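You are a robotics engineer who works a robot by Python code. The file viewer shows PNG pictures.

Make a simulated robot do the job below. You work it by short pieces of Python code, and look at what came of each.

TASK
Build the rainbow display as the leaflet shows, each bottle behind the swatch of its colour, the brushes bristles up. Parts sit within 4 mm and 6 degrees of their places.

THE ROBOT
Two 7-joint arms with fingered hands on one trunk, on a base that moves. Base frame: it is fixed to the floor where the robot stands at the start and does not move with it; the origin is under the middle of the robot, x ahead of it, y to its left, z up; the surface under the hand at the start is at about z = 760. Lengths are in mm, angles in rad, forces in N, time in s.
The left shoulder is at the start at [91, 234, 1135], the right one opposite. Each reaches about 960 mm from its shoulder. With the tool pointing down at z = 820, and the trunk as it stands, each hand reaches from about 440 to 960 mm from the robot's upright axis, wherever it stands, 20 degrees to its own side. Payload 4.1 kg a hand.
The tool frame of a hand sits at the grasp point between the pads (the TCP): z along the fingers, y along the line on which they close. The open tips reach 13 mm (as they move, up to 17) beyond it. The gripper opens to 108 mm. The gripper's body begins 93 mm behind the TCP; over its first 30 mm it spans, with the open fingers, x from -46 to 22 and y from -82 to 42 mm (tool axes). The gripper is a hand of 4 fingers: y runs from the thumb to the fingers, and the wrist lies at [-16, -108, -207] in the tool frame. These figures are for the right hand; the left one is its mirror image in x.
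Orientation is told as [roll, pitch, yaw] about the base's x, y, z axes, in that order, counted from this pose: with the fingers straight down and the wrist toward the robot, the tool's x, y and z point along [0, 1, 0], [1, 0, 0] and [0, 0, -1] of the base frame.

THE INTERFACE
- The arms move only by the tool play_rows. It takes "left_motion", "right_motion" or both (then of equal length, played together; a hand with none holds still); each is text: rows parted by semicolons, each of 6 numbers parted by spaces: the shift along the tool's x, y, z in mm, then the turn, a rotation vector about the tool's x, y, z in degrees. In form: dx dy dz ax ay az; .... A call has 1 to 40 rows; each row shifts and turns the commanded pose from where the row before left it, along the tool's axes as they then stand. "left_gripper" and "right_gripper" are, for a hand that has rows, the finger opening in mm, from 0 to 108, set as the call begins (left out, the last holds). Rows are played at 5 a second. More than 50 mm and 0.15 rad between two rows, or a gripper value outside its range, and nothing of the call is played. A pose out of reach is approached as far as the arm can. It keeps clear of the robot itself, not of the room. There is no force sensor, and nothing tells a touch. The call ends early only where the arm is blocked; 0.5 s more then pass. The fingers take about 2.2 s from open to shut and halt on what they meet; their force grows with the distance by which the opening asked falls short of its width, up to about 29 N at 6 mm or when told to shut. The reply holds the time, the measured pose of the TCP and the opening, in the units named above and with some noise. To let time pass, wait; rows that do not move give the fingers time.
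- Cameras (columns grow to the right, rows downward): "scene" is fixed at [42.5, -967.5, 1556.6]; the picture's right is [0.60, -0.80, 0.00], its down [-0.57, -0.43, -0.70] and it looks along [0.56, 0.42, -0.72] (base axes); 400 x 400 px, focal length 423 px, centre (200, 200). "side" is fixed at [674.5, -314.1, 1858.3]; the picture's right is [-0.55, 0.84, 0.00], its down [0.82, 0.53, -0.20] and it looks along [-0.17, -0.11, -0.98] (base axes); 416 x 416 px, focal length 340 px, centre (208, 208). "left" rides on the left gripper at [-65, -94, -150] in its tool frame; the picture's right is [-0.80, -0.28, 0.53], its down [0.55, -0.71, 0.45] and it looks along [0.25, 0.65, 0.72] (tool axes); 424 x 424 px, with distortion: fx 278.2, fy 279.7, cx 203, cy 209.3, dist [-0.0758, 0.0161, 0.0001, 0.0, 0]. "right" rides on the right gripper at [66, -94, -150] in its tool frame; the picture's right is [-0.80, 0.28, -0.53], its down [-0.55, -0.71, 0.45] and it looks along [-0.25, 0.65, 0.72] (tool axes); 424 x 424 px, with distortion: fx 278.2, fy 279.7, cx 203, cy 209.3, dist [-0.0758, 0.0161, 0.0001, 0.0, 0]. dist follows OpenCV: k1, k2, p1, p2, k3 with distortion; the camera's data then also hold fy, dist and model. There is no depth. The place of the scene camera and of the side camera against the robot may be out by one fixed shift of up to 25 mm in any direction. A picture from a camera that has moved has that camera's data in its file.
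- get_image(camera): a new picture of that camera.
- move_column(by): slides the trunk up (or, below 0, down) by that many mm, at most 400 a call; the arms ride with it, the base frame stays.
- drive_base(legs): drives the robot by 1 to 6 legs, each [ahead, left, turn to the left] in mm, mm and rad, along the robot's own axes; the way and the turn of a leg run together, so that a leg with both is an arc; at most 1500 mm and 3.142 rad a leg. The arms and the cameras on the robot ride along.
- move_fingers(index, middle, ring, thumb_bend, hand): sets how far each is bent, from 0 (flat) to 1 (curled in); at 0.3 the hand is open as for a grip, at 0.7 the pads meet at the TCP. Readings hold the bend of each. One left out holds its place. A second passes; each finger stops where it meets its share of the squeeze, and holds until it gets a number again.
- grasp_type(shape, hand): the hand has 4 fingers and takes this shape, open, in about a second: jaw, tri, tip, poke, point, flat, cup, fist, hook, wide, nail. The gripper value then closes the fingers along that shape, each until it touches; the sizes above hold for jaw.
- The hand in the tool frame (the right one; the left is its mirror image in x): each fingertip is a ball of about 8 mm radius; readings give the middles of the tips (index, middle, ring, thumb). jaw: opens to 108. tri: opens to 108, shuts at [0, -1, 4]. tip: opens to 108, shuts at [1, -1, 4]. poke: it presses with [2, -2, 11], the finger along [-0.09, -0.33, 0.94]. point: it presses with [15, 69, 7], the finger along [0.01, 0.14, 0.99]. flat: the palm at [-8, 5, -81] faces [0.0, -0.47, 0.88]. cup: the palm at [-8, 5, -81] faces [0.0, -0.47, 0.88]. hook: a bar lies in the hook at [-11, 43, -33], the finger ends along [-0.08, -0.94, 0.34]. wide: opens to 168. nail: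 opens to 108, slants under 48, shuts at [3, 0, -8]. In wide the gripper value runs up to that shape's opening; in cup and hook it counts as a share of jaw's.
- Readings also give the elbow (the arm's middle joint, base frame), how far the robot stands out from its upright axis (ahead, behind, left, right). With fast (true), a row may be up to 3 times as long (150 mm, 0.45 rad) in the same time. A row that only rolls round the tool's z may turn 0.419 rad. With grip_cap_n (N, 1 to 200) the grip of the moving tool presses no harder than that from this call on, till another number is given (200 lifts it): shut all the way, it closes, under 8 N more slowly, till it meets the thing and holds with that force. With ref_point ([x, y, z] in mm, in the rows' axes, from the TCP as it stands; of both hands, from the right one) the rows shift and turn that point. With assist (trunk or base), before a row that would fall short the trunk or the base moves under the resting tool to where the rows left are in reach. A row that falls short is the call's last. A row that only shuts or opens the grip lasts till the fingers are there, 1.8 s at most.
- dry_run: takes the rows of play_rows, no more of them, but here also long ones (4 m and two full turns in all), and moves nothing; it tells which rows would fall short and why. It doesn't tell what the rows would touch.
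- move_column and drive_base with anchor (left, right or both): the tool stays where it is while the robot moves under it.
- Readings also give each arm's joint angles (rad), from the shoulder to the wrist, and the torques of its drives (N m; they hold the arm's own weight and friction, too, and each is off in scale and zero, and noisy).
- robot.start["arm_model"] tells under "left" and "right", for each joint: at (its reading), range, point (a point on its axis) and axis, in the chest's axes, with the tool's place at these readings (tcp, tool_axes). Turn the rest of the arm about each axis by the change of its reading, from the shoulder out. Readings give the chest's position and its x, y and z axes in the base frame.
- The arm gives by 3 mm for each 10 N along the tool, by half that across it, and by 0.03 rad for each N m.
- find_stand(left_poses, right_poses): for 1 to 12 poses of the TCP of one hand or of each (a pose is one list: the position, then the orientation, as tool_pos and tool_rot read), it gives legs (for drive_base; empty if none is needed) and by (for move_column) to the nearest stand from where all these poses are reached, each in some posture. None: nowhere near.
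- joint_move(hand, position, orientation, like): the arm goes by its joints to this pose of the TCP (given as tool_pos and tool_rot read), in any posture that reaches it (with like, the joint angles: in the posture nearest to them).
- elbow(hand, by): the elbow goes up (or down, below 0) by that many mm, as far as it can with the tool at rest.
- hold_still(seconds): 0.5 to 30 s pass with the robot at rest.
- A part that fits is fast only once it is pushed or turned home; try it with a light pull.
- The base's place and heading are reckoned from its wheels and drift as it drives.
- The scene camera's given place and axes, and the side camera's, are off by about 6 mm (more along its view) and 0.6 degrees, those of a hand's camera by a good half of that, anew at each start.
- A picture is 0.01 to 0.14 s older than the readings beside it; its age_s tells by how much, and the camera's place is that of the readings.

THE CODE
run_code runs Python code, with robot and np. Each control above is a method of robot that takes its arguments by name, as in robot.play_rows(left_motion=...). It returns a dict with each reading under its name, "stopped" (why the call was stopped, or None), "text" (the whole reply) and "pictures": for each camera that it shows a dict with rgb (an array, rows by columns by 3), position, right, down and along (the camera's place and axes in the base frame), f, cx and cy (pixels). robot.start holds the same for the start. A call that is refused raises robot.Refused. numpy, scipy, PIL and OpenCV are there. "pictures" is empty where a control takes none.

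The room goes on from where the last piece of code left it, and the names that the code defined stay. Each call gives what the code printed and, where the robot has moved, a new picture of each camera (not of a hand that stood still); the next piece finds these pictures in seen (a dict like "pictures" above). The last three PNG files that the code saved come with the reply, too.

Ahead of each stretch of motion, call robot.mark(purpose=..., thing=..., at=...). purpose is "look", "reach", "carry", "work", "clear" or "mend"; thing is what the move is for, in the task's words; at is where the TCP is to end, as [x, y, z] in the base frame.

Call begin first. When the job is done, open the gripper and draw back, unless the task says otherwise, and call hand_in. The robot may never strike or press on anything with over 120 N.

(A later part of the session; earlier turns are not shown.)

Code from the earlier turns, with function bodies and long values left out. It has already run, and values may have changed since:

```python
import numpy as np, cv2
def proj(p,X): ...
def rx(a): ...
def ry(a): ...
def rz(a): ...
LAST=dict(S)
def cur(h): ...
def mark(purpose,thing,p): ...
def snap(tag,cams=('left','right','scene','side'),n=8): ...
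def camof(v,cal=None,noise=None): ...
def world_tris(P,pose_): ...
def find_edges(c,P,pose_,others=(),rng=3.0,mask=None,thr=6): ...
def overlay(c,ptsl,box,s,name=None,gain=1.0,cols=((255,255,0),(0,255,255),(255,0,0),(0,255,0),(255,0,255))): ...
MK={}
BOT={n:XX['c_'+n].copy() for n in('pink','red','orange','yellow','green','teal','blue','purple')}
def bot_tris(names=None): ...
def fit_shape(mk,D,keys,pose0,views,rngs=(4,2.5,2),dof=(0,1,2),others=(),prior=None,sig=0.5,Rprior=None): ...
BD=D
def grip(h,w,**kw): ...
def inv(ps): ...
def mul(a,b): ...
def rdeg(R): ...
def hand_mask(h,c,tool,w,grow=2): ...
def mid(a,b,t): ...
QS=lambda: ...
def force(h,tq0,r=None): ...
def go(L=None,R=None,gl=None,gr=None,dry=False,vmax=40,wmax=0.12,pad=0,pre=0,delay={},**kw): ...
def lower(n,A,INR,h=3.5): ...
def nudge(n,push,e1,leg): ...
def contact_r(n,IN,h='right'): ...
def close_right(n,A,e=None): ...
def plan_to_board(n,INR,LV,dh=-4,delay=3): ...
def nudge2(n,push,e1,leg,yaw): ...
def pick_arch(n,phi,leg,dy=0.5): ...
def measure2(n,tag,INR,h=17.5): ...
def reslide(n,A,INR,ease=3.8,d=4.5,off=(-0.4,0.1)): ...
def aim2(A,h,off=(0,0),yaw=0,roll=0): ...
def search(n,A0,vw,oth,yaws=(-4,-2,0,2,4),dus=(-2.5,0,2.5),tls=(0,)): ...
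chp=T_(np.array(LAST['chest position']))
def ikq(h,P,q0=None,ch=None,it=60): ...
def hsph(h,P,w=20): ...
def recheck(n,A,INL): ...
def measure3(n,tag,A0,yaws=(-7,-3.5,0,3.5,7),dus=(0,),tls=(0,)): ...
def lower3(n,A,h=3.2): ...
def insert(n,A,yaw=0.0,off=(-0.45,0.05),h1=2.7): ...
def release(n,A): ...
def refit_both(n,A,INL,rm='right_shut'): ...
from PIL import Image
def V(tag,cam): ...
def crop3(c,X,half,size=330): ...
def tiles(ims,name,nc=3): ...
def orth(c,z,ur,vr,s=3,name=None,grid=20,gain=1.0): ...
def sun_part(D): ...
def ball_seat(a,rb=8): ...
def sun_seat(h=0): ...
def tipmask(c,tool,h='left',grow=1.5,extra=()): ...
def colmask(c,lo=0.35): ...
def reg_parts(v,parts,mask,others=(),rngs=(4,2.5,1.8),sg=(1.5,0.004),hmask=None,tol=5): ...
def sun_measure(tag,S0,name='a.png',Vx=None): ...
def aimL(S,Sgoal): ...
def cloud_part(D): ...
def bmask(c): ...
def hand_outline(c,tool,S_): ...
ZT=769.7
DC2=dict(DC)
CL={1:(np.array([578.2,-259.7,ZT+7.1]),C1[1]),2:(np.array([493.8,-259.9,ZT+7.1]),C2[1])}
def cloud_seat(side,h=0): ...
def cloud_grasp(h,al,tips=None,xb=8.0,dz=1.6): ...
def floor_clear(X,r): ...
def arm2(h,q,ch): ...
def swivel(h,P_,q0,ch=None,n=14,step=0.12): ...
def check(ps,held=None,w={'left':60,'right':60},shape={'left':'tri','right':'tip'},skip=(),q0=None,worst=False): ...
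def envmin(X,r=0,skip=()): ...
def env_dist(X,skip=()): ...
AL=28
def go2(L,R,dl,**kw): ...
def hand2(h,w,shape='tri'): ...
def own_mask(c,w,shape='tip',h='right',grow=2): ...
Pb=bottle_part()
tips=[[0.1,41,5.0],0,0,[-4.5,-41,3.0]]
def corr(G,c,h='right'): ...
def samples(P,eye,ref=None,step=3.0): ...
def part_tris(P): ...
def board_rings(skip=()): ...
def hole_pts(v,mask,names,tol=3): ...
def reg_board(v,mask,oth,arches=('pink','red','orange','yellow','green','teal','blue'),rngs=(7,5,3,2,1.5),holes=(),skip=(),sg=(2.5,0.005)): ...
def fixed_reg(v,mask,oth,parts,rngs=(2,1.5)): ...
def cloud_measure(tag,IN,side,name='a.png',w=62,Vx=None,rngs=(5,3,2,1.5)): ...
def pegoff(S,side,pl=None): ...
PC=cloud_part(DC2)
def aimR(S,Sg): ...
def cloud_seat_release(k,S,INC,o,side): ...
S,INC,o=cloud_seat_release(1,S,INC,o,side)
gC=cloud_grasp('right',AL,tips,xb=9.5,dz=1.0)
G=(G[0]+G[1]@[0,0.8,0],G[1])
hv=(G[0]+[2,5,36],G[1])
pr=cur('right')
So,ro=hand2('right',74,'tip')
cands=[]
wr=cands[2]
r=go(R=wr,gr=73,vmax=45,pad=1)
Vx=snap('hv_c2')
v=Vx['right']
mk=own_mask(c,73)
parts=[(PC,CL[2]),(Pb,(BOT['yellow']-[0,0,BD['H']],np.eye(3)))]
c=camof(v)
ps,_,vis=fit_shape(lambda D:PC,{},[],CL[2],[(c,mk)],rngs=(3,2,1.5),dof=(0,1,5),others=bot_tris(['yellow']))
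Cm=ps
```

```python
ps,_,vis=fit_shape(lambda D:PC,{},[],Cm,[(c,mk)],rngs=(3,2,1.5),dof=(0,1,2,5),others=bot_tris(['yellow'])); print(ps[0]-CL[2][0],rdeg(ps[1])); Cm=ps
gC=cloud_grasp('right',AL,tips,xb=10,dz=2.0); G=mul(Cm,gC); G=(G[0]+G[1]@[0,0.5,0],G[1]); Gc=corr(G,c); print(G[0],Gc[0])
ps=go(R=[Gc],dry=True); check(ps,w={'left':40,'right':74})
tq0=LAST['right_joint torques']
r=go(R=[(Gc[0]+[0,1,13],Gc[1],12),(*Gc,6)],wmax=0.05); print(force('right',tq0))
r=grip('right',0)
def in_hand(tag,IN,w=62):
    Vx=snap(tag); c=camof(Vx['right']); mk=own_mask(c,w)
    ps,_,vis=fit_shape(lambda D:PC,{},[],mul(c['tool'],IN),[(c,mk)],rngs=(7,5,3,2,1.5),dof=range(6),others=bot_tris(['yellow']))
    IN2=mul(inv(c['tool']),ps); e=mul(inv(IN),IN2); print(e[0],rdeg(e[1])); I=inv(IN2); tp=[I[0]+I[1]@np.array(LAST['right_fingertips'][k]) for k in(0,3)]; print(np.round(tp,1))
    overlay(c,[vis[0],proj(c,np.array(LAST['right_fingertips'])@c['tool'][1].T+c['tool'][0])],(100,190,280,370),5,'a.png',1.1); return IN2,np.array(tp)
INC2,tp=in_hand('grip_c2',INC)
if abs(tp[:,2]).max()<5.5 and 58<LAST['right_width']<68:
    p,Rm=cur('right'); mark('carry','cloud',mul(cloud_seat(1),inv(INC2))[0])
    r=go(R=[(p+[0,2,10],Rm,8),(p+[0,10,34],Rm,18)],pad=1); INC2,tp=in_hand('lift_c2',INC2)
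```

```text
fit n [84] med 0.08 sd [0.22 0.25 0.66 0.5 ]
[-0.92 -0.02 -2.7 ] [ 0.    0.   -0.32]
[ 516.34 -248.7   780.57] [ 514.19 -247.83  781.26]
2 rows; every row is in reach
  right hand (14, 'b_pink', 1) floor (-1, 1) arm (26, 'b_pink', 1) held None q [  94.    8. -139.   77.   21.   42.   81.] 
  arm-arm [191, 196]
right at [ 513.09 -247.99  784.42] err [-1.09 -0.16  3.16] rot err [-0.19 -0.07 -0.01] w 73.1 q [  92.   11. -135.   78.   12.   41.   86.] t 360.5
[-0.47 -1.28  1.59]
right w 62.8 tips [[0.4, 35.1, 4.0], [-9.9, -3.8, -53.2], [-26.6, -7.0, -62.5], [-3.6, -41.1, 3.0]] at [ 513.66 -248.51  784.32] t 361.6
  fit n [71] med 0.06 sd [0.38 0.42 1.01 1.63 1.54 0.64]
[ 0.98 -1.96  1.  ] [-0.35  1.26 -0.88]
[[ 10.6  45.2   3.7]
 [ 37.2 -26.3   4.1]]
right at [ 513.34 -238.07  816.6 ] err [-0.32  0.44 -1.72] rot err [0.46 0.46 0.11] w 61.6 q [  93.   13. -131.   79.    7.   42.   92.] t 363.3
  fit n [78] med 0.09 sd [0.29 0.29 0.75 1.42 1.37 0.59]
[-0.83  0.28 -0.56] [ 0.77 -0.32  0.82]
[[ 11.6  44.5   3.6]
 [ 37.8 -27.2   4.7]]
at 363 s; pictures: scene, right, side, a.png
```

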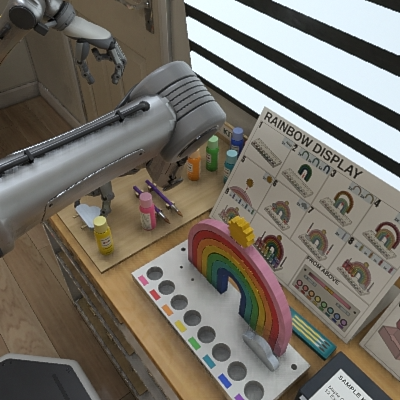

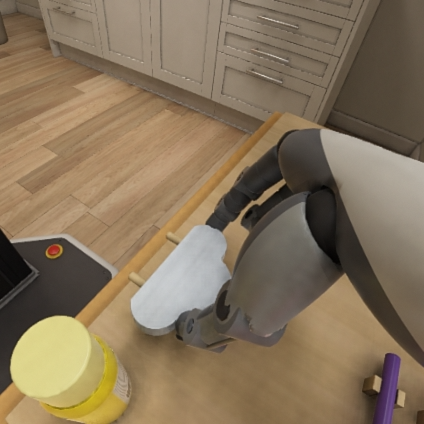

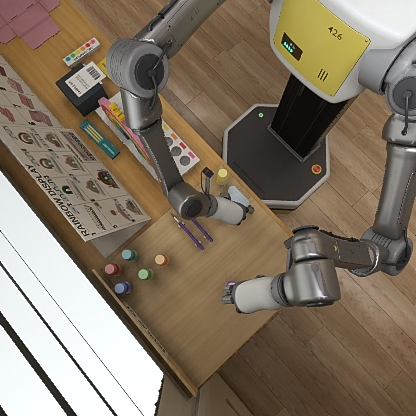

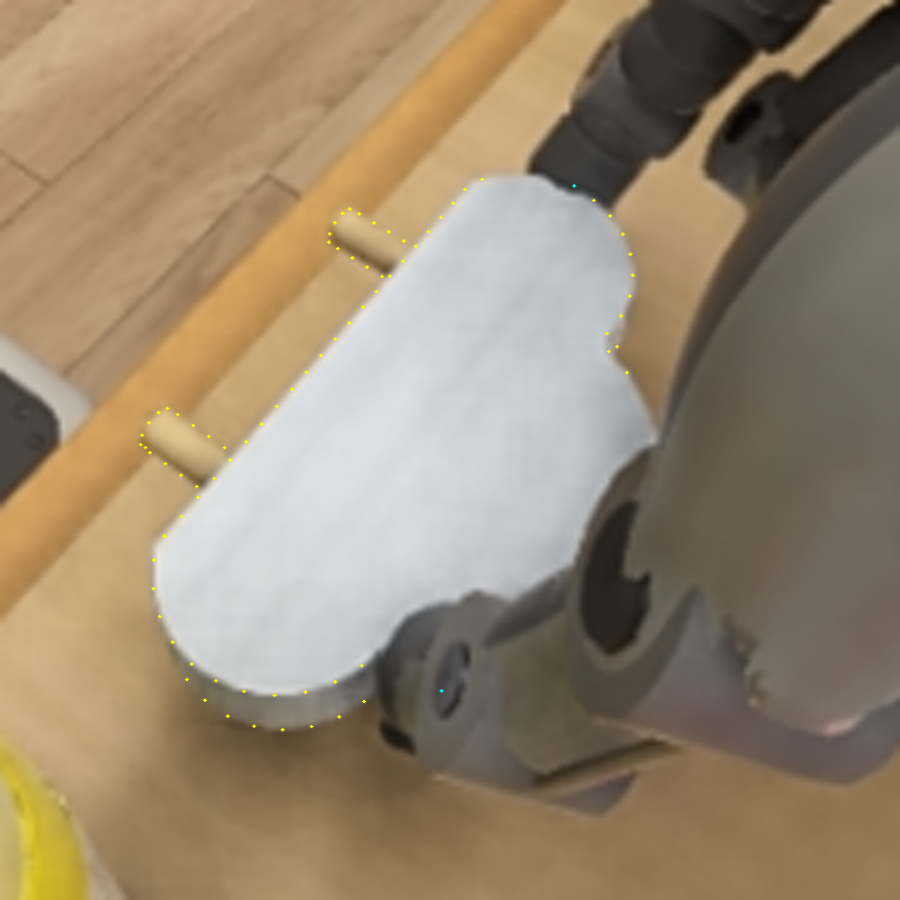

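```python
INC=INC2; side=1
T=mul(cloud_seat(side,13.6+8),inv(INC)); T=(T[0]+[-2,2,-0.5],T[1]); pr=cur('right')
wp=[(pr[0]+[4,2,92],mid(pr,T,0.05)[1],32),(np.array([540,-335,945.]),mid(pr,T,0.4)[1]),(np.array([562,-440,915.]),mid(pr,T,0.8)[1]),(T[0]+[-14,8,36],mid(pr,T,0.98)[1]),(*T,16)]
ps=go(R=wp+[(T[0]-[0,0,22],T[1])],dry=True,vmax=42); check(ps,('right',PC,INC),w={'left':40,'right':62},worst=True); print(T[0])
```

```text
20 rows; every row is in reach
  right hand (22, 'p_orange', 18) floor (-2, 19) arm (58, 'b_pink', 0) held (17, 'p_orange', 18) q [  75.   45. -137.  122.  -35.  -66.   47.] [36, 76, 127, 148, 134, 135, 138, 121, 115, 105]
  arm-arm [180, 172, 165, 166, 171, 181, 194, 211, 230, 252, 275, 298, 322, 346, 361, 362, 362, 362, 363, 363]
[ 591.6  -490.4   833.58]
at 363 s; pictures: scene, side
```

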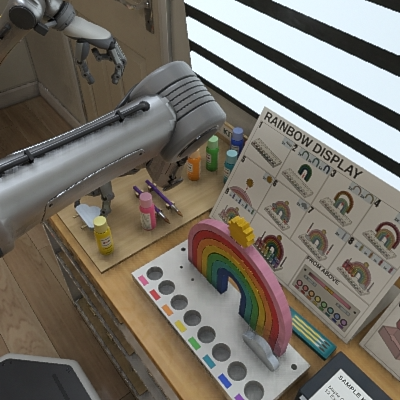

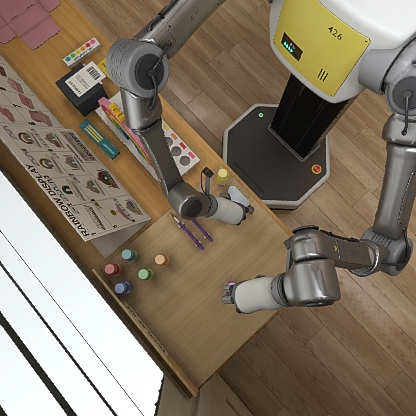

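```python
r=go(R=wp,vmax=42,pad=2); print(r['right_fingertips'])
S,INC,o=cloud_measure('pre_c2',INC,side)
```

```text
right at [ 592.57 -489.44  832.88] err [ 0.97  0.95 -0.7 ] rot err [ 0.06 -0.35 -0.08] w 61.6 q [  77.   49. -136.  126.  -34.  -67.   45.] t 368.2
[[0.8, 35.0, 4.3], [-9.8, -2.6, -63.4], [-27.0, -3.9, -70.9], [-3.7, -41.2, 3.0]]
  reg right 453 2 [ 2.   -2.83  2.52] [0.29 0.02 0.31] res 0.12 holes [0.2 0.  0.1 0.1]
  shift side [-0.05 -0.01]
  shift scene [ 0.06 -0.07]
  fit n [78, 82, 53] med 0.1 sd [0.53 0.2  0.21 0.58 1.22 1.17]
pegs L [0.66 0.4  8.97] R [0.94 0.4  8.7 ] tilt [0.39 0.34 0.39]
in-hand change [-0.45 -0.01  0.28] [ 0.16  0.67 -0.04]
at 368 s; pictures: scene, right, side, a.png
```

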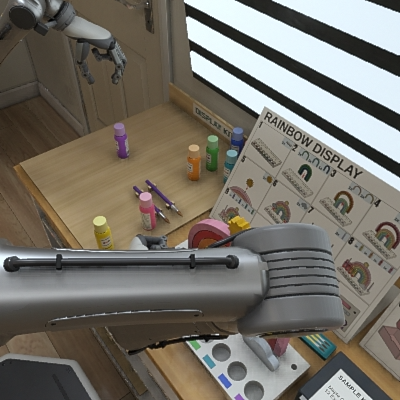

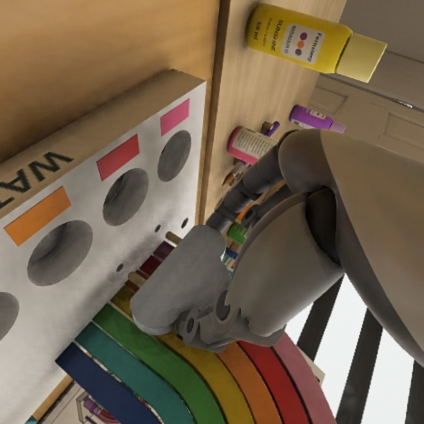

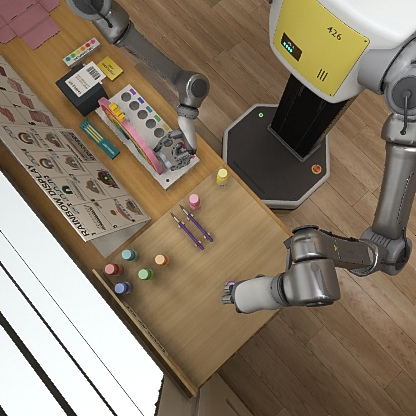

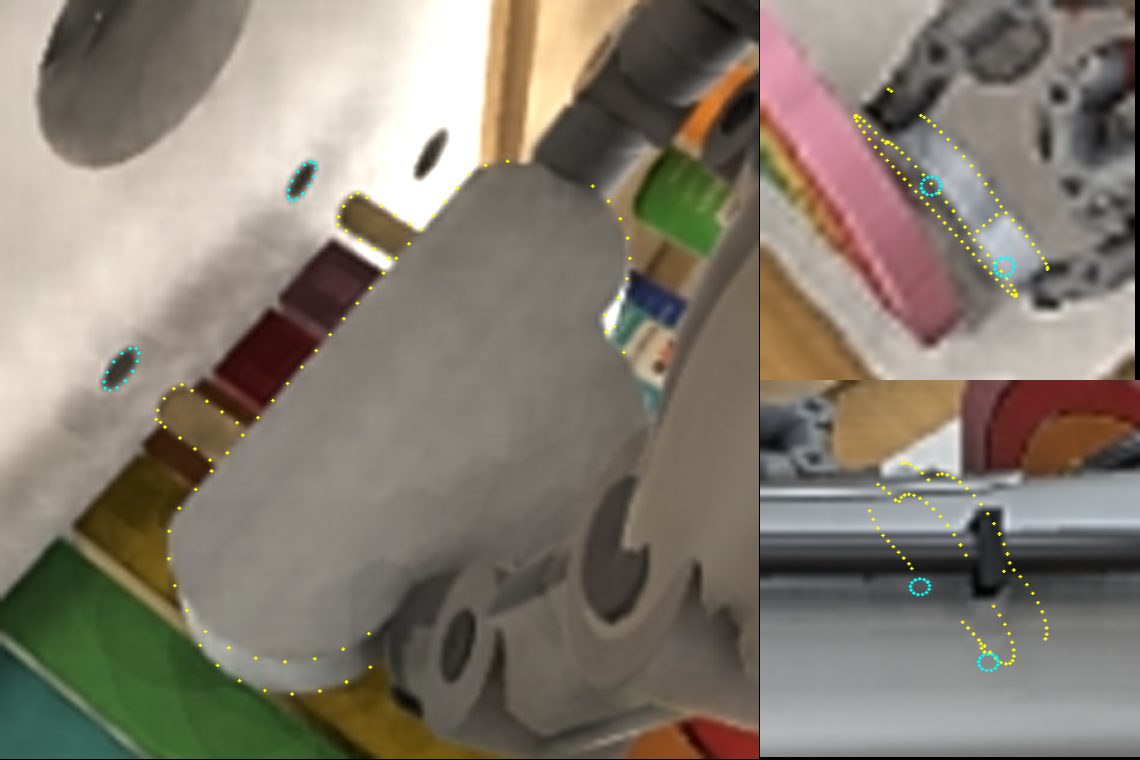

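```python
_own_mask=own_mask
def own_mask(c,w,shape='tip',h='right',grow=2):
    m=_own_mask(c,w,shape,h,grow)
    if c['cam'] in('scene','side'):
        m=m.astype(np.uint8)
        for hh in('left','right'):
            Xa,ra=arm2(hh,np.array(QS()[hh]),chp); d=(Xa-c['position'])@c['along']; uv=proj(c,Xa)
            for a,rr,z in zip(uv,ra,d):
                if z>rr+15: cv2.circle(m,(int(a[0]),int(a[1])),int(rr*c['f']/z+1),1,-1)
    return m>0
S,INC,o=cloud_measure('pre_c2b',INC,side,rngs=(3,2,1.5))
p,Rm=cur('right'); om=o.mean(0); tq0=LAST['right_joint torques']
r=go(R=[(p+[-om[0],-om[1],-om[2]+2.2],Rm,4)],pad=1); print(force('right',tq0))
S,INC,o=cloud_measure('low_c2',INC,side,rngs=(3,2,1.5))
```

```text
reg right 444 2 [ 2.01 -2.82  2.52] [0.28 0.02 0.31] res 0.12 holes [0.2 0.  0.1 0.1]
  shift side [-0.05 -0.01]
  shift scene [ 0.08 -0.14]
  fit n [80, 82, 0] med 0.1 sd [0.58 0.22 0.23 0.58 1.3  1.22]
pegs L [0.62 0.37 8.98] R [0.8  0.37 8.75] tilt [0.34 0.34 0.25]
in-hand change [ 0.03 -0.03  0.09] [-0.14 -0.    0.05]
right at [ 590.95 -489.94  826.48] err [-0.91 -0.12  0.27] rot err [-0.08 -0.   -0.03] w 61.6 q [  72.   50. -132.  126.  -34.  -65.   40.] t 369.8
[ 0.95  0.49 -0.25]
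  reg right 426 0 [ 2.33 -2.56  1.43] [0.26 0.18 0.26] res 0.09 holes 
  shift side [-0.05  0.  ]
  shift scene [ 0.12 -0.2 ]
  fit n [78, 81, 27] med 0.1 sd [0.58 0.22 0.23 0.59 1.24 1.26]
pegs L [-0.16  0.34  1.62] R [0.24 0.34 1.24] tilt [ 0.55 -0.68  0.57]
in-hand change [ 0.06  0.23 -0.47] [ 0.41 -1.17 -0.31]
at 370 s; pictures: scene, right, side, a.png
```

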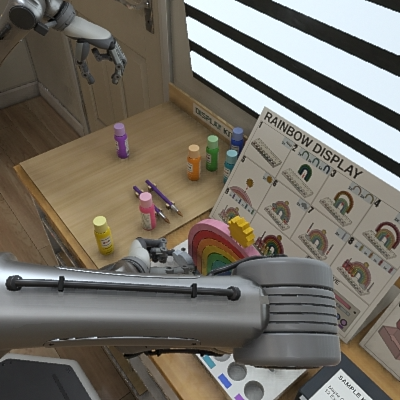

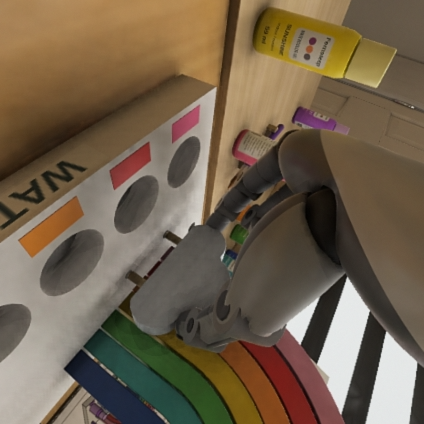

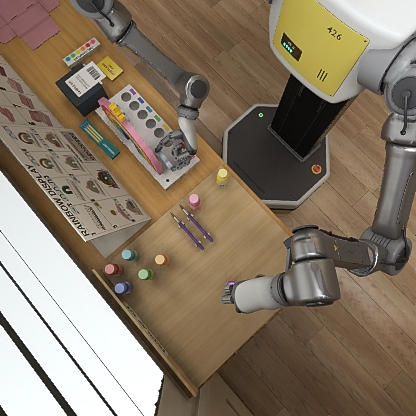

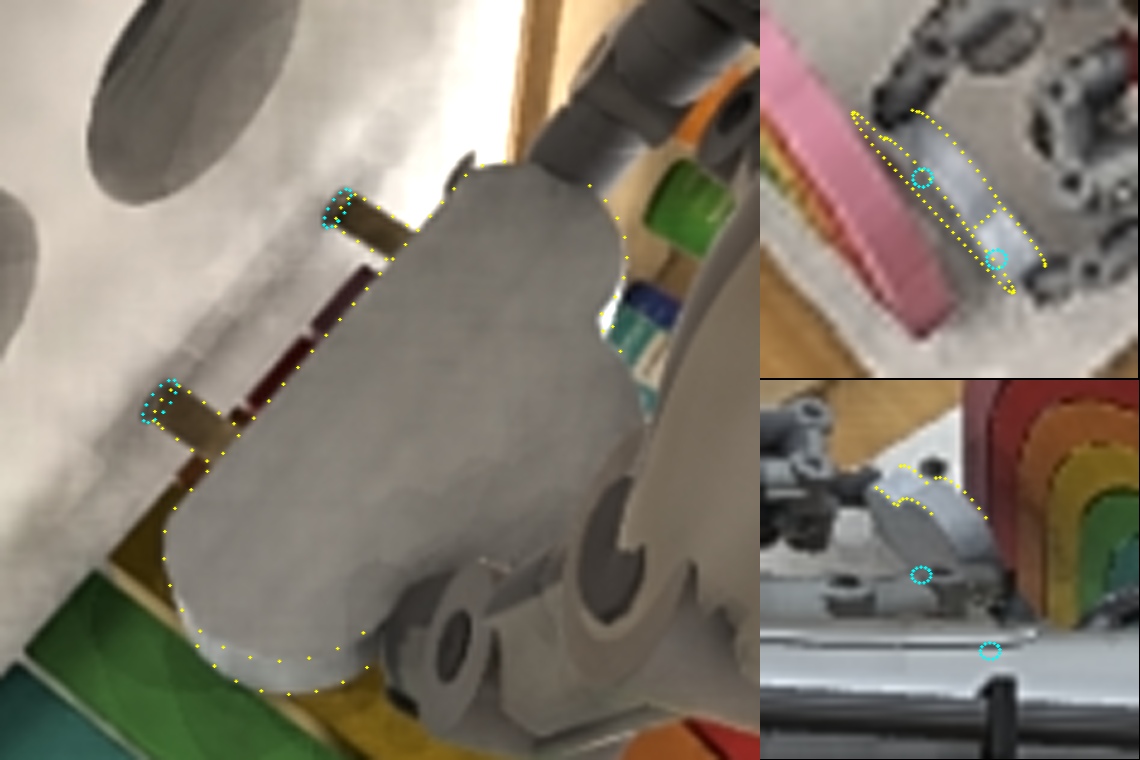

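```python
p,Rm=cur('right'); om=o.mean(0); mark('work','cloud',p+[0,0,-om[2]-DC2['pl']]); tq0=LAST['right_joint torques']
r=go(R=[(p+[-om[0],-om[1]*0.5,-om[2]-2.6],Rm,2.2)],pad=1); f=force('right',tq0); print(f)
S,INC,o=cloud_measure('ins_c2',INC,side,rngs=(3,2,1.5))
if o[:,2].max()<-1.6 and f[2]<3: S,INC,o=cloud_seat_release(2,S,INC,o,side)
```

```text
right at [ 590.6  -490.13  825.7 ] err [-0.3  -0.02  3.25] rot err [-0.05 -0.06  0.02] w 61.0 q [  67.   52. -126.  125.  -34.  -63.   36.] t 370.8
[-0.05  1.28  5.46]
  reg right 404 0 [ 2.08 -2.46 -0.1 ] [0.13 0.14 0.24] res 0.09 holes 
  shift side [-0.06 -0.  ]
  shift scene [ 0.03 -0.15]
  fit n [78, 81, 75] med 0.07 sd [0.47 0.19 0.19 0.53 1.2  1.03]
pegs L [-1.42 -0.16  0.29] R [-2.38 -0.15  0.24] tilt [ 0.08  0.97 -1.37]
in-hand change [ 1.11 -0.21  1.  ] [-1.95  1.75  0.3 ]
at 371 s; pictures: scene, side, a.png
```

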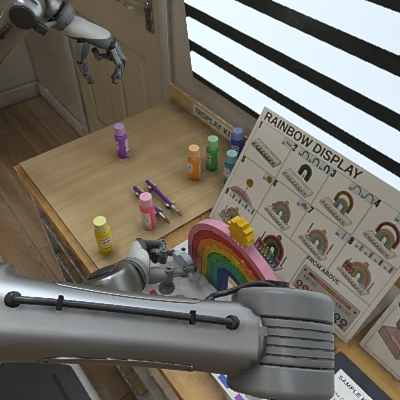

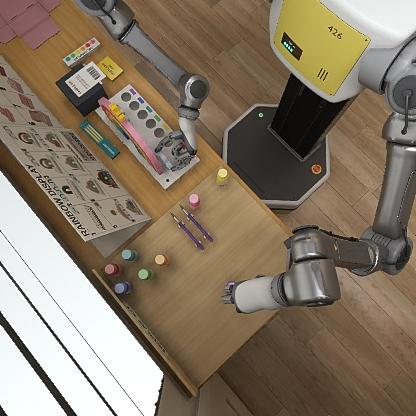

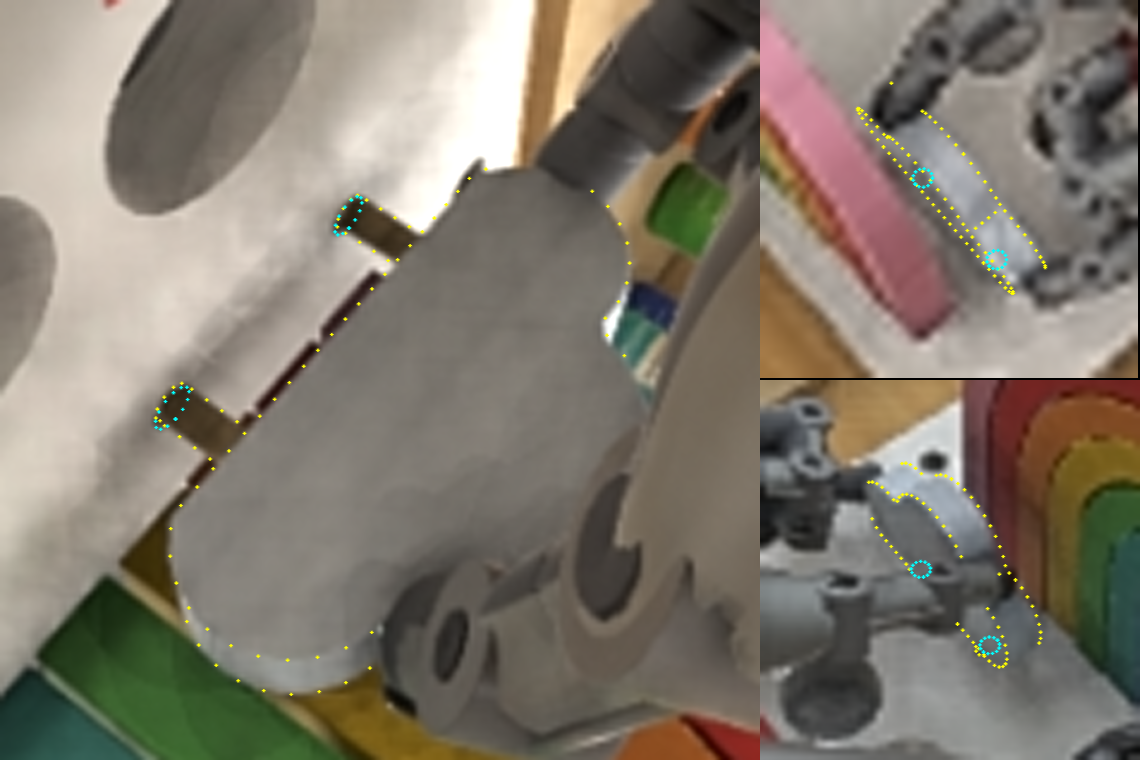

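```python
p,Rm=cur('right'); om=o.mean(0); piv=S[0]; Rr=rz(1.0)
T0=(p+[0,0,4.0],Rm); T1=(piv+Rr@(p-piv)+[-om[0]-0.2,-om[1],4.0],Rr@Rm)
r=go(R=[(*T0,4),(*T1,1.5)],wmax=0.02,pad=1); print(force('right',tq0))
S,INC,o=cloud_measure('low2_c2',INC,side,rngs=(3,2,1.5))
```

```text
right at [ 591.74 -491.88  827.  ] err [-0.31 -1.75 -2.7 ] rot err [-0.07  0.3  -0.12] w 61.4 q [  65.   54. -124.  125.  -34.  -61.   33.] t 372.1
[ 0.35 -0.22 -0.89]
  reg right 443 0 [ 2.3  -1.9   1.03] [0.14 0.19 0.06] res 0.1 holes 
  shift side [-0.07  0.  ]
  shift scene [ 0.05 -0.12]
  fit n [79, 77, 74] med 0.08 sd [0.49 0.2  0.2  0.55 1.22 1.05]
pegs L [ 1.08 -0.07  2.64] R [ 1.29 -0.06  1.82] tilt [ 1.17 -1.18  0.28]
in-hand change [-0.43  0.99 -1.23] [ 0.96 -2.51 -1.17]
at 372 s; pictures: scene, side, a.png
```

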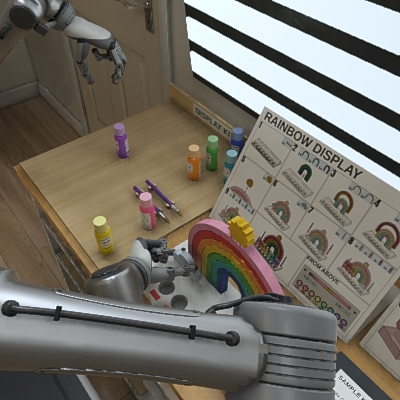

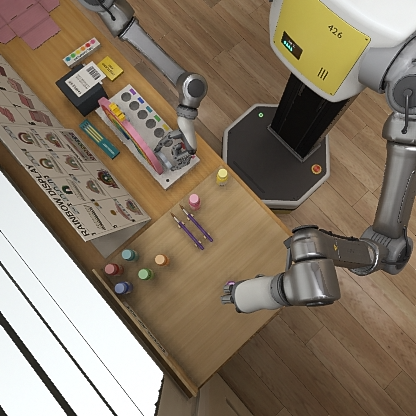

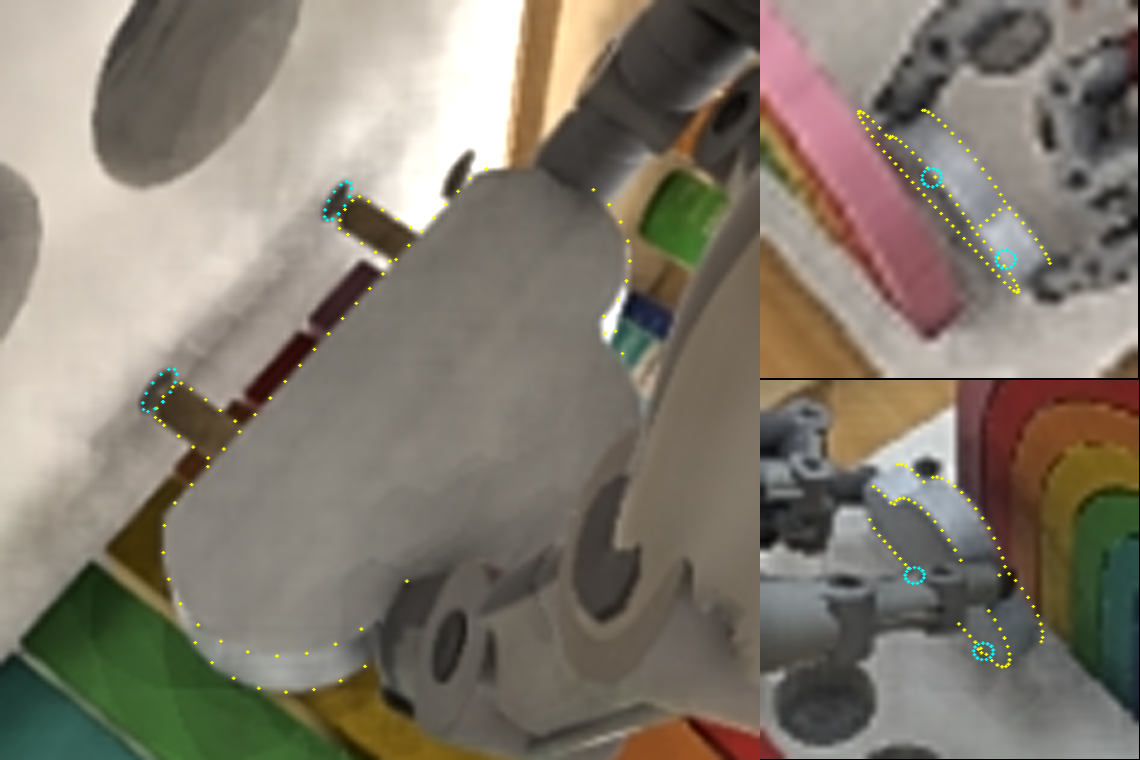

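```python
p,Rm=cur('right'); om=o.mean(0); piv=S[0]-[0,0,13.6]; Rr=rx(-0.7); p1=piv+Rr@(p-piv); tq0=LAST['right_joint torques']
r=go(R=[(p1+[-0.85,0.15,-0.4],Rr@Rm,1.0),(p1+[-0.85,0.15,-om[2]-2.4],Rr@Rm,2.2)],pad=1); f=force('right',tq0); print(f)
S,INC,o=cloud_measure('ins2_c2',INC,side,rngs=(3,2,1.5))
if o[:,2].max()<-1.4 and f[2]<3: S,INC,o=cloud_seat_release(2,S,INC,o,side)
```

```text
right at [ 591.78 -490.67  821.91] err [ 0.89  0.62 -0.29] rot err [-0.04 -0.06 -0.07] w 61.6 q [  65.   53. -124.  125.  -34.  -61.   32.] t 373.7
[0.4  0.72 0.31]
  reg right 407 0 [ 1.83 -2.17  0.85] [0.23 0.17 0.19] res 0.11 holes 
  shift side [-0.07 -0.01]
  shift scene [ 0.04 -0.12]
  fit n [63, 89, 70] med 0.09 sd [0.6  0.24 0.19 0.66 1.75 1.26]
pegs L [-0.22 -0.25 -3.35] R [-0.14 -0.25 -3.16] tilt [-0.28  0.31  0.11]
in-hand change [-0.32 -0.51  0.63] [-0.24  1.58  0.79]
right at [ 593.47 -490.48  810.48] err [ 1.6   0.06 -0.19] rot err [ 0.07 -0.02  0.06] w 61.0 q [  63.   52. -123.  123.  -35.  -61.   33.] t 375.6
[1.4  0.37 1.28]
  reg right 398 0 [ 0.55 -2.17  2.02] [0.14 0.16 0.08] res 0.09 holes 
  shift side [-0.05 -0.  ]
  shift scene [ 0.03 -0.11]
  fit n [53, 86, 71] med 0.07 sd [0.65 0.26 0.19 0.68 2.06 1.4 ]
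pegs L [  1.05  -0.05 -13.51] R [  0.98  -0.05 -13.38] tilt [-0.19 -0.78 -0.09]
in-hand change [ 0.07  0.01 -0.52] [-0.15 -1.07 -0.1 ]
right at [ 559.76 -485.42  836.11] w 78.9 tips [[0.4, 45.8, 4.2], [-10.5, -4.4, -50.4], [-27.0, -6.5, -60.6], [-5.6, -46.2, 2.8]] tq [16.56, 5.2, 6.0, 4.07, -1.57, -0.35, -0.13] t 378.0
  reg right 453 0 [ 3.01 -1.79  1.78] [0.3  0.13 0.26] res 0.09 holes 
  shift side [-0.06 -0.01]
  shift scene [ 0.04 -0.05]
  fit n [86, 92, 91] med 0.05 sd [0.5  0.24 0.18 0.73 1.44 1.29]
pegs L [  0.89  -0.4  -13.49] R [  1.12  -0.4  -13.95] tilt [ 0.66 -0.61  0.33]
in-hand change [-1.84  0.78  2.98] [ 0.15  0.05 -0.55]
at 378 s; pictures: scene, right, side, a.png
```

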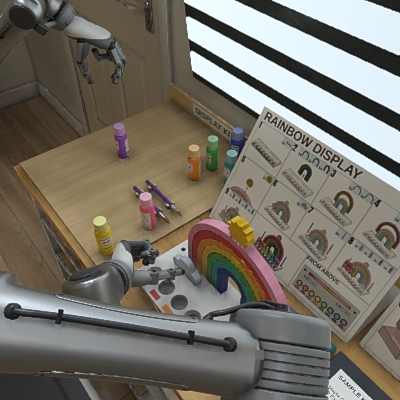

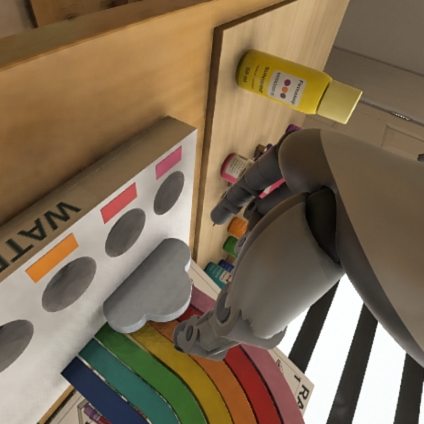

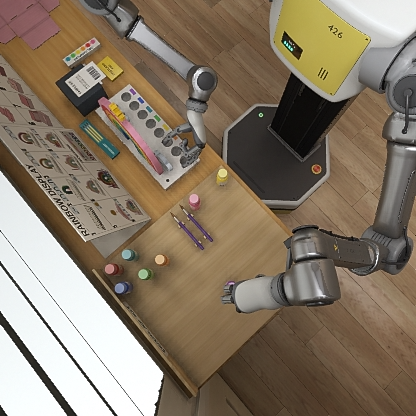

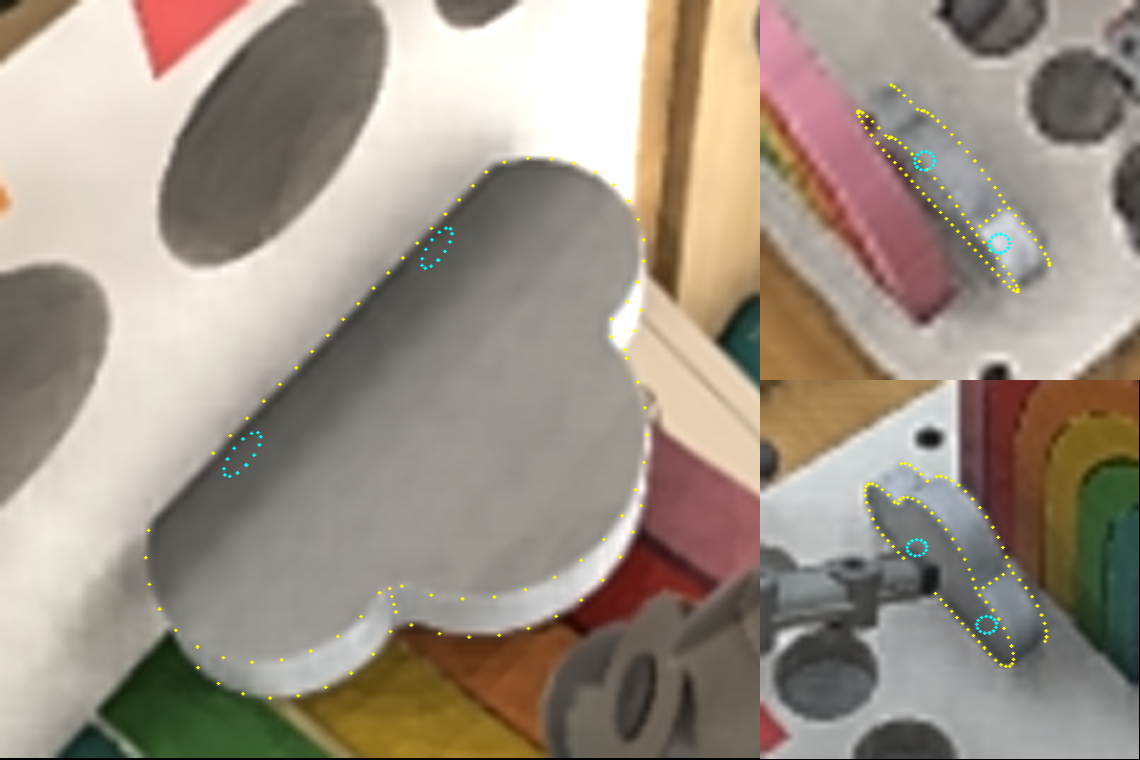

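```python
L_=[('hv_red','left'),('grip_red','left'),('hv_sun','left'),('done_pink','left'),('over_clouds','right'),('ho_red','right')]
ims=[orth(camof(V(*t)),783,(635,715),(-380,-195),4,None,20,1.1) for t in L_]
Image.fromarray(np.vstack([np.hstack(ims[i:i+2]) for i in(0,2,4)])).save('a.png')
```

```text
at 378 s; pictures: a.png
```

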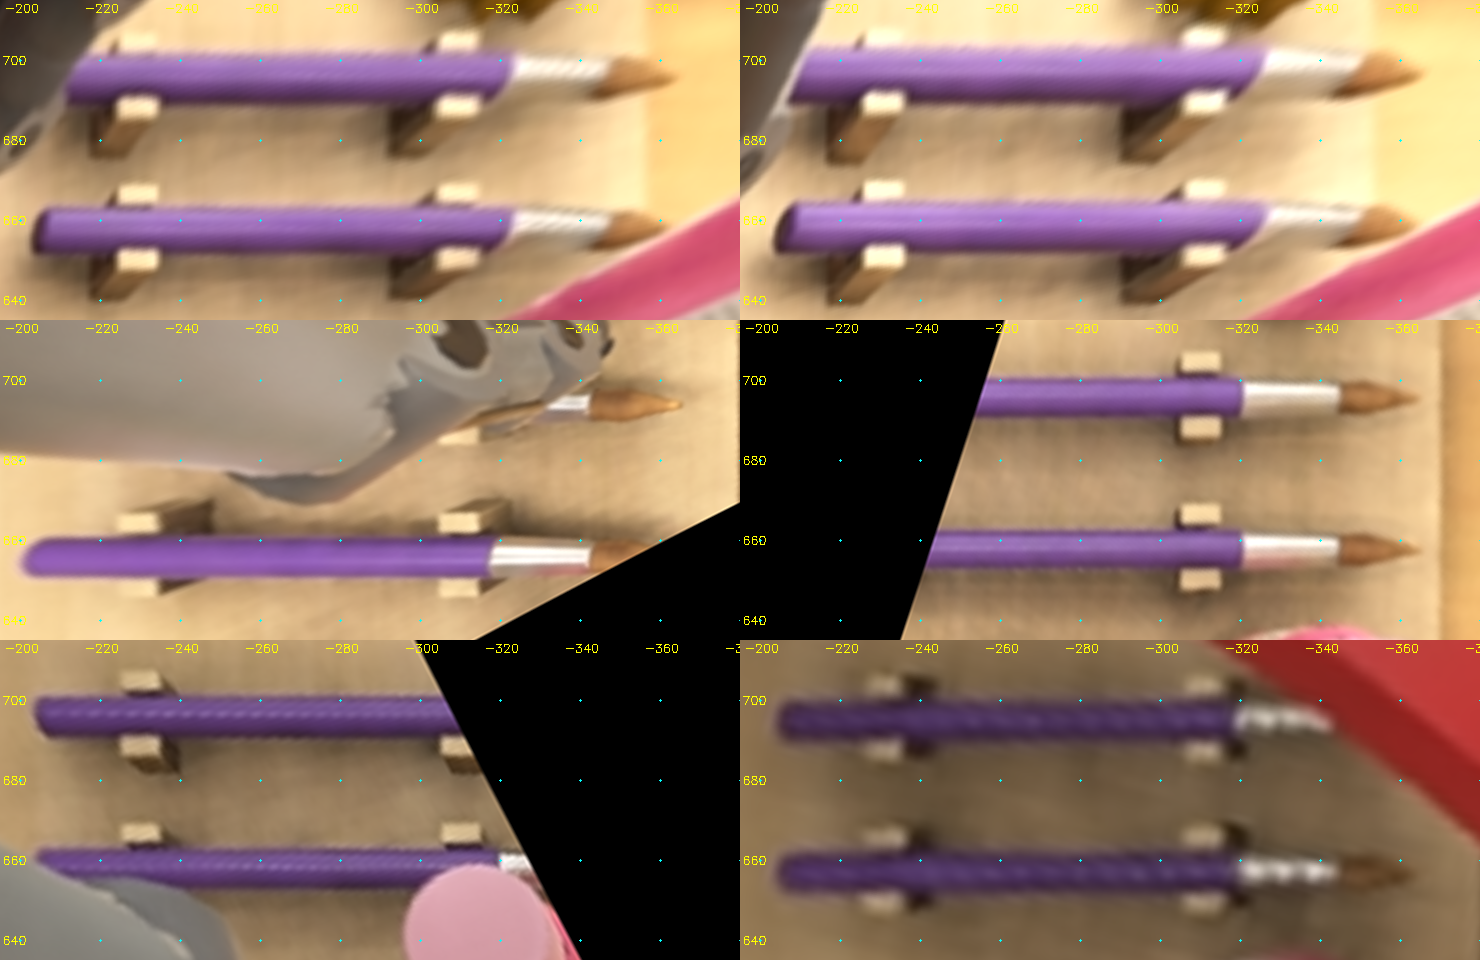

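```python
def brush_part(D): return dict(cyl=[((0,0,0),(D['L'],0,0),D['r'])]+([((D['L']+0.01,0,0),(D['L']+24.5,0,0),D['rf'])] if D.get('fer',1) else []))
DB=dict(L=115,r=4.9,rf=4.0); RB0=np.array([[0,1,0],[-1,0,0],[0,0,1.]])   # x toward the bristles
vs=[(camof(V(*t)),None) for t in[('hv_red','left'),('grip_red','left'),('hv_sun','left'),('done_pink','left'),('over_clouds','right'),('hv_c1','right'),('grip_pink','side')]]
vs=[(c,(MK['left_30']|hand_mask('left',c,c['tool'],58)) if c['cam']=='left' else _own_mask(c,76) if c['cam']=='right' else None) for c,m in vs]
BR={}
for k,u_ in((2,657.5),(1,695.5)):
    ps,Dx,vis=fit_shape(brush_part,DB,['r','L'],(np.array([u_,-205,783.]),RB0),vs,rngs=(3,2,1.5),dof=(0,1,2,5),others=bot_tris(['pink'])); BR[k]=ps; print(k,ps[0],rdeg(ps[1]@RB0.T),Dx)
def box_d(X,c,h): return np.linalg.norm(np.maximum(np.abs(X-c)-h,0),axis=1)
def kit_d(X,k):
    d={}
    for j in BR0:
        u_=BR0[j][0][0]
        d['rest%d'%j]=np.minimum(*[box_d(X,np.array([u_,vv,776.5]),np.array([11,5,6.8])) for vv in(-230,-310)])
        if j!=k and j in BR: d['brush%d'%j]=np.hypot(np.hypot(X[:,0]-u_,X[:,2]-783),np.maximum(np.abs(X[:,1]+285)-80,0))-5
    return d
BR0=dict(BR)
def brush_grasp(s,al,be,h='right'):
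    # brush frame: x to the bristles, y=+u, z up when lying
    R=np.array([[-1,0,0],[0,1,0],[0,0,-1.]]).T; R=rx(-be)@ry(al)@R
    ti,tt=np.array([0.8,12,4.3]),np.array([0.2,-12.5,3.0]); return np.array([s,0,0])-R@(ti+tt)/2,R
G=mul(BR[1],brush_grasp(60,30,20)); print(G[1][:,2],G[1][:,1])
So,ro=hand2('right',26,'tip'); far=np.abs(So[:,2]-3)>9
for k in(1,2):
  if k==2: BRs=BR.pop(1)
  for s in(45,55,70):
    for al in(25,35,45):
      out=[]
      for be in(0,10,20,28):
        G=mul(BR[k],brush_grasp(s,al,be)); X=So@G[1].T+G[0]; d={**env_dist(X),**kit_d(X,k)}; kk=min(d,key=lambda q:(d[q]-ro).min())
        own=(np.hypot(X[:,0]-BR[k][0][0],X[:,2]-783)-5-ro)[far&(X[:,1]>-365)&(X[:,1]<-205)].min()
        out.append((be,kk,round((d[kk]-ro).min()),round(floor_clear(X,ro).min()),round(own)))
      print(k,s,al,out)
BR[1]=BRs
```

```text
fit n [102, 109, 88, 78, 62, 32, 111] med 0.37 sd [0.09 0.22 0.09 0.11 0.04 0.27]
2 [ 656.53 -204.97  784.39] [0.   0.   0.23] {'L': np.float64(114.89796812801231), 'r': np.float64(4.9146586744477965), 'rf': 4.0}
  fit n [91, 89, 0, 70, 69, 44, 112] med 0.26 sd [0.12 0.39 0.12 0.15 0.04 0.44]
1 [ 695.31 -205.92  783.06] [0.   0.   0.03] {'L': np.float64(113.43638430877171), 'r': np.float64(4.8309738417869115), 'rf': 4.0}
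[-0.3   0.5  -0.81] [ 0.94  0.   -0.34]
1 45 25 [(0, 'b_pink', 2, 5, 5), (10, 'brush2', 6, 2, 5), (20, 'rest1', 6, -1, 5), (28, 'rest1', 5, -4, 5)]
1 45 35 [(0, 'b_pink', -7, 5, -3), (10, 'rest1', -1, 3, -3), (20, 'rest1', -3, -1, -3), (28, 'rest1', -4, -4, -3)]
1 45 45 [(0, 'rest1', -9, 4, -10), (10, 'rest1', -10, 1, -10), (20, 'rest1', -10, -5, -10), (28, 'rest1', -10, -9, -10)]
1 55 25 [(0, 'b_pink', 2, 5, 5), (10, 'brush2', 6, 2, 5), (20, 'rest1', 6, -1, 5), (28, 'rest1', 4, -4, 5)]
1 55 35 [(0, 'b_pink', -3, 5, -3), (10, 'rest1', -1, 3, -3), (20, 'rest1', -3, -1, -3), (28, 'rest1', -4, -4, -3)]
1 55 45 [(0, 'rest1', -9, 4, -10), (10, 'rest1', -10, 1, -10), (20, 'rest1', -10, -5, -10), (28, 'rest1', -10, -9, -10)]
1 70 25 [(0, 'brush2', 4, 5, 5), (10, 'brush2', 6, 2, 5), (20, 'brush2', 8, -1, 5), (28, 'rest1', 8, -4, 5)]
1 70 35 [(0, 'b_pink', 3, 5, -3), (10, 'brush2', 6, 3, -3), (20, 'rest1', 6, -1, -3), (28, 'rest1', 5, -4, -3)]
1 70 45 [(0, 'brush2', 3, 4, -10), (10, 'rest1', 5, 1, -10), (20, 'rest1', 4, -5, -10), (28, 'rest1', 3, -9, -10)]
2 45 25 [(0, 'b_pink', -15, 7, 6), (10, 'b_pink', -4, 4, 6), (20, 'rest1', 2, 0, 6), (28, 'rest1', -4, -3, 6)]
2 45 35 [(0, 'b_pink', -29, 6, -2), (10, 'b_pink', -15, 4, -2), (20, 'rest1', -8, 0, -2), (28, 'rest1', -11, -2, -2)]
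2 45 45 [(0, 'b_pink', -27, 6, -9), (10, 'b_pink', -20, 2, -9), (20, 'rest1', -11, -3, -9), (28, 'rest1', -11, -8, -10)]
2 55 25 [(0, 'b_pink', -16, 7, 6), (10, 'b_pink', -6, 4, 6), (20, 'rest1', 1, 0, 6), (28, 'rest1', -4, -3, 6)]
2 55 35 [(0, 'b_pink', -27, 6, -2), (10, 'b_pink', -13, 4, -2), (20, 'rest1', -8, 0, -2), (28, 'rest1', -10, -2, -2)]
2 55 45 [(0, 'b_pink', -32, 6, -9), (10, 'b_pink', -22, 2, -9), (20, 'rest2', -10, -3, -9), (28, 'rest2', -10, -8, -10)]
2 70 25 [(0, 'b_pink', -18, 7, 6), (10, 'b_pink', -10, 4, 6), (20, 'b_pink', 1, 0, 6), (28, 'rest1', 3, -3, 6)]
2 70 35 [(0, 'b_pink', -34, 6, -2), (10, 'b_pink', -21, 4, -2), (20, 'b_pink', -7, 0, -2), (28, 'rest1', 0, -2, -2)]
2 70 45 [(0, 'b_pink', -34, 6, -9), (10, 'b_pink', -23, 2, -9), (20, 'b_pink', -12, -3, -9), (28, 'rest1', -6, -8, -9)]
at 378 s; pictures: none, as the robot has not moved
```

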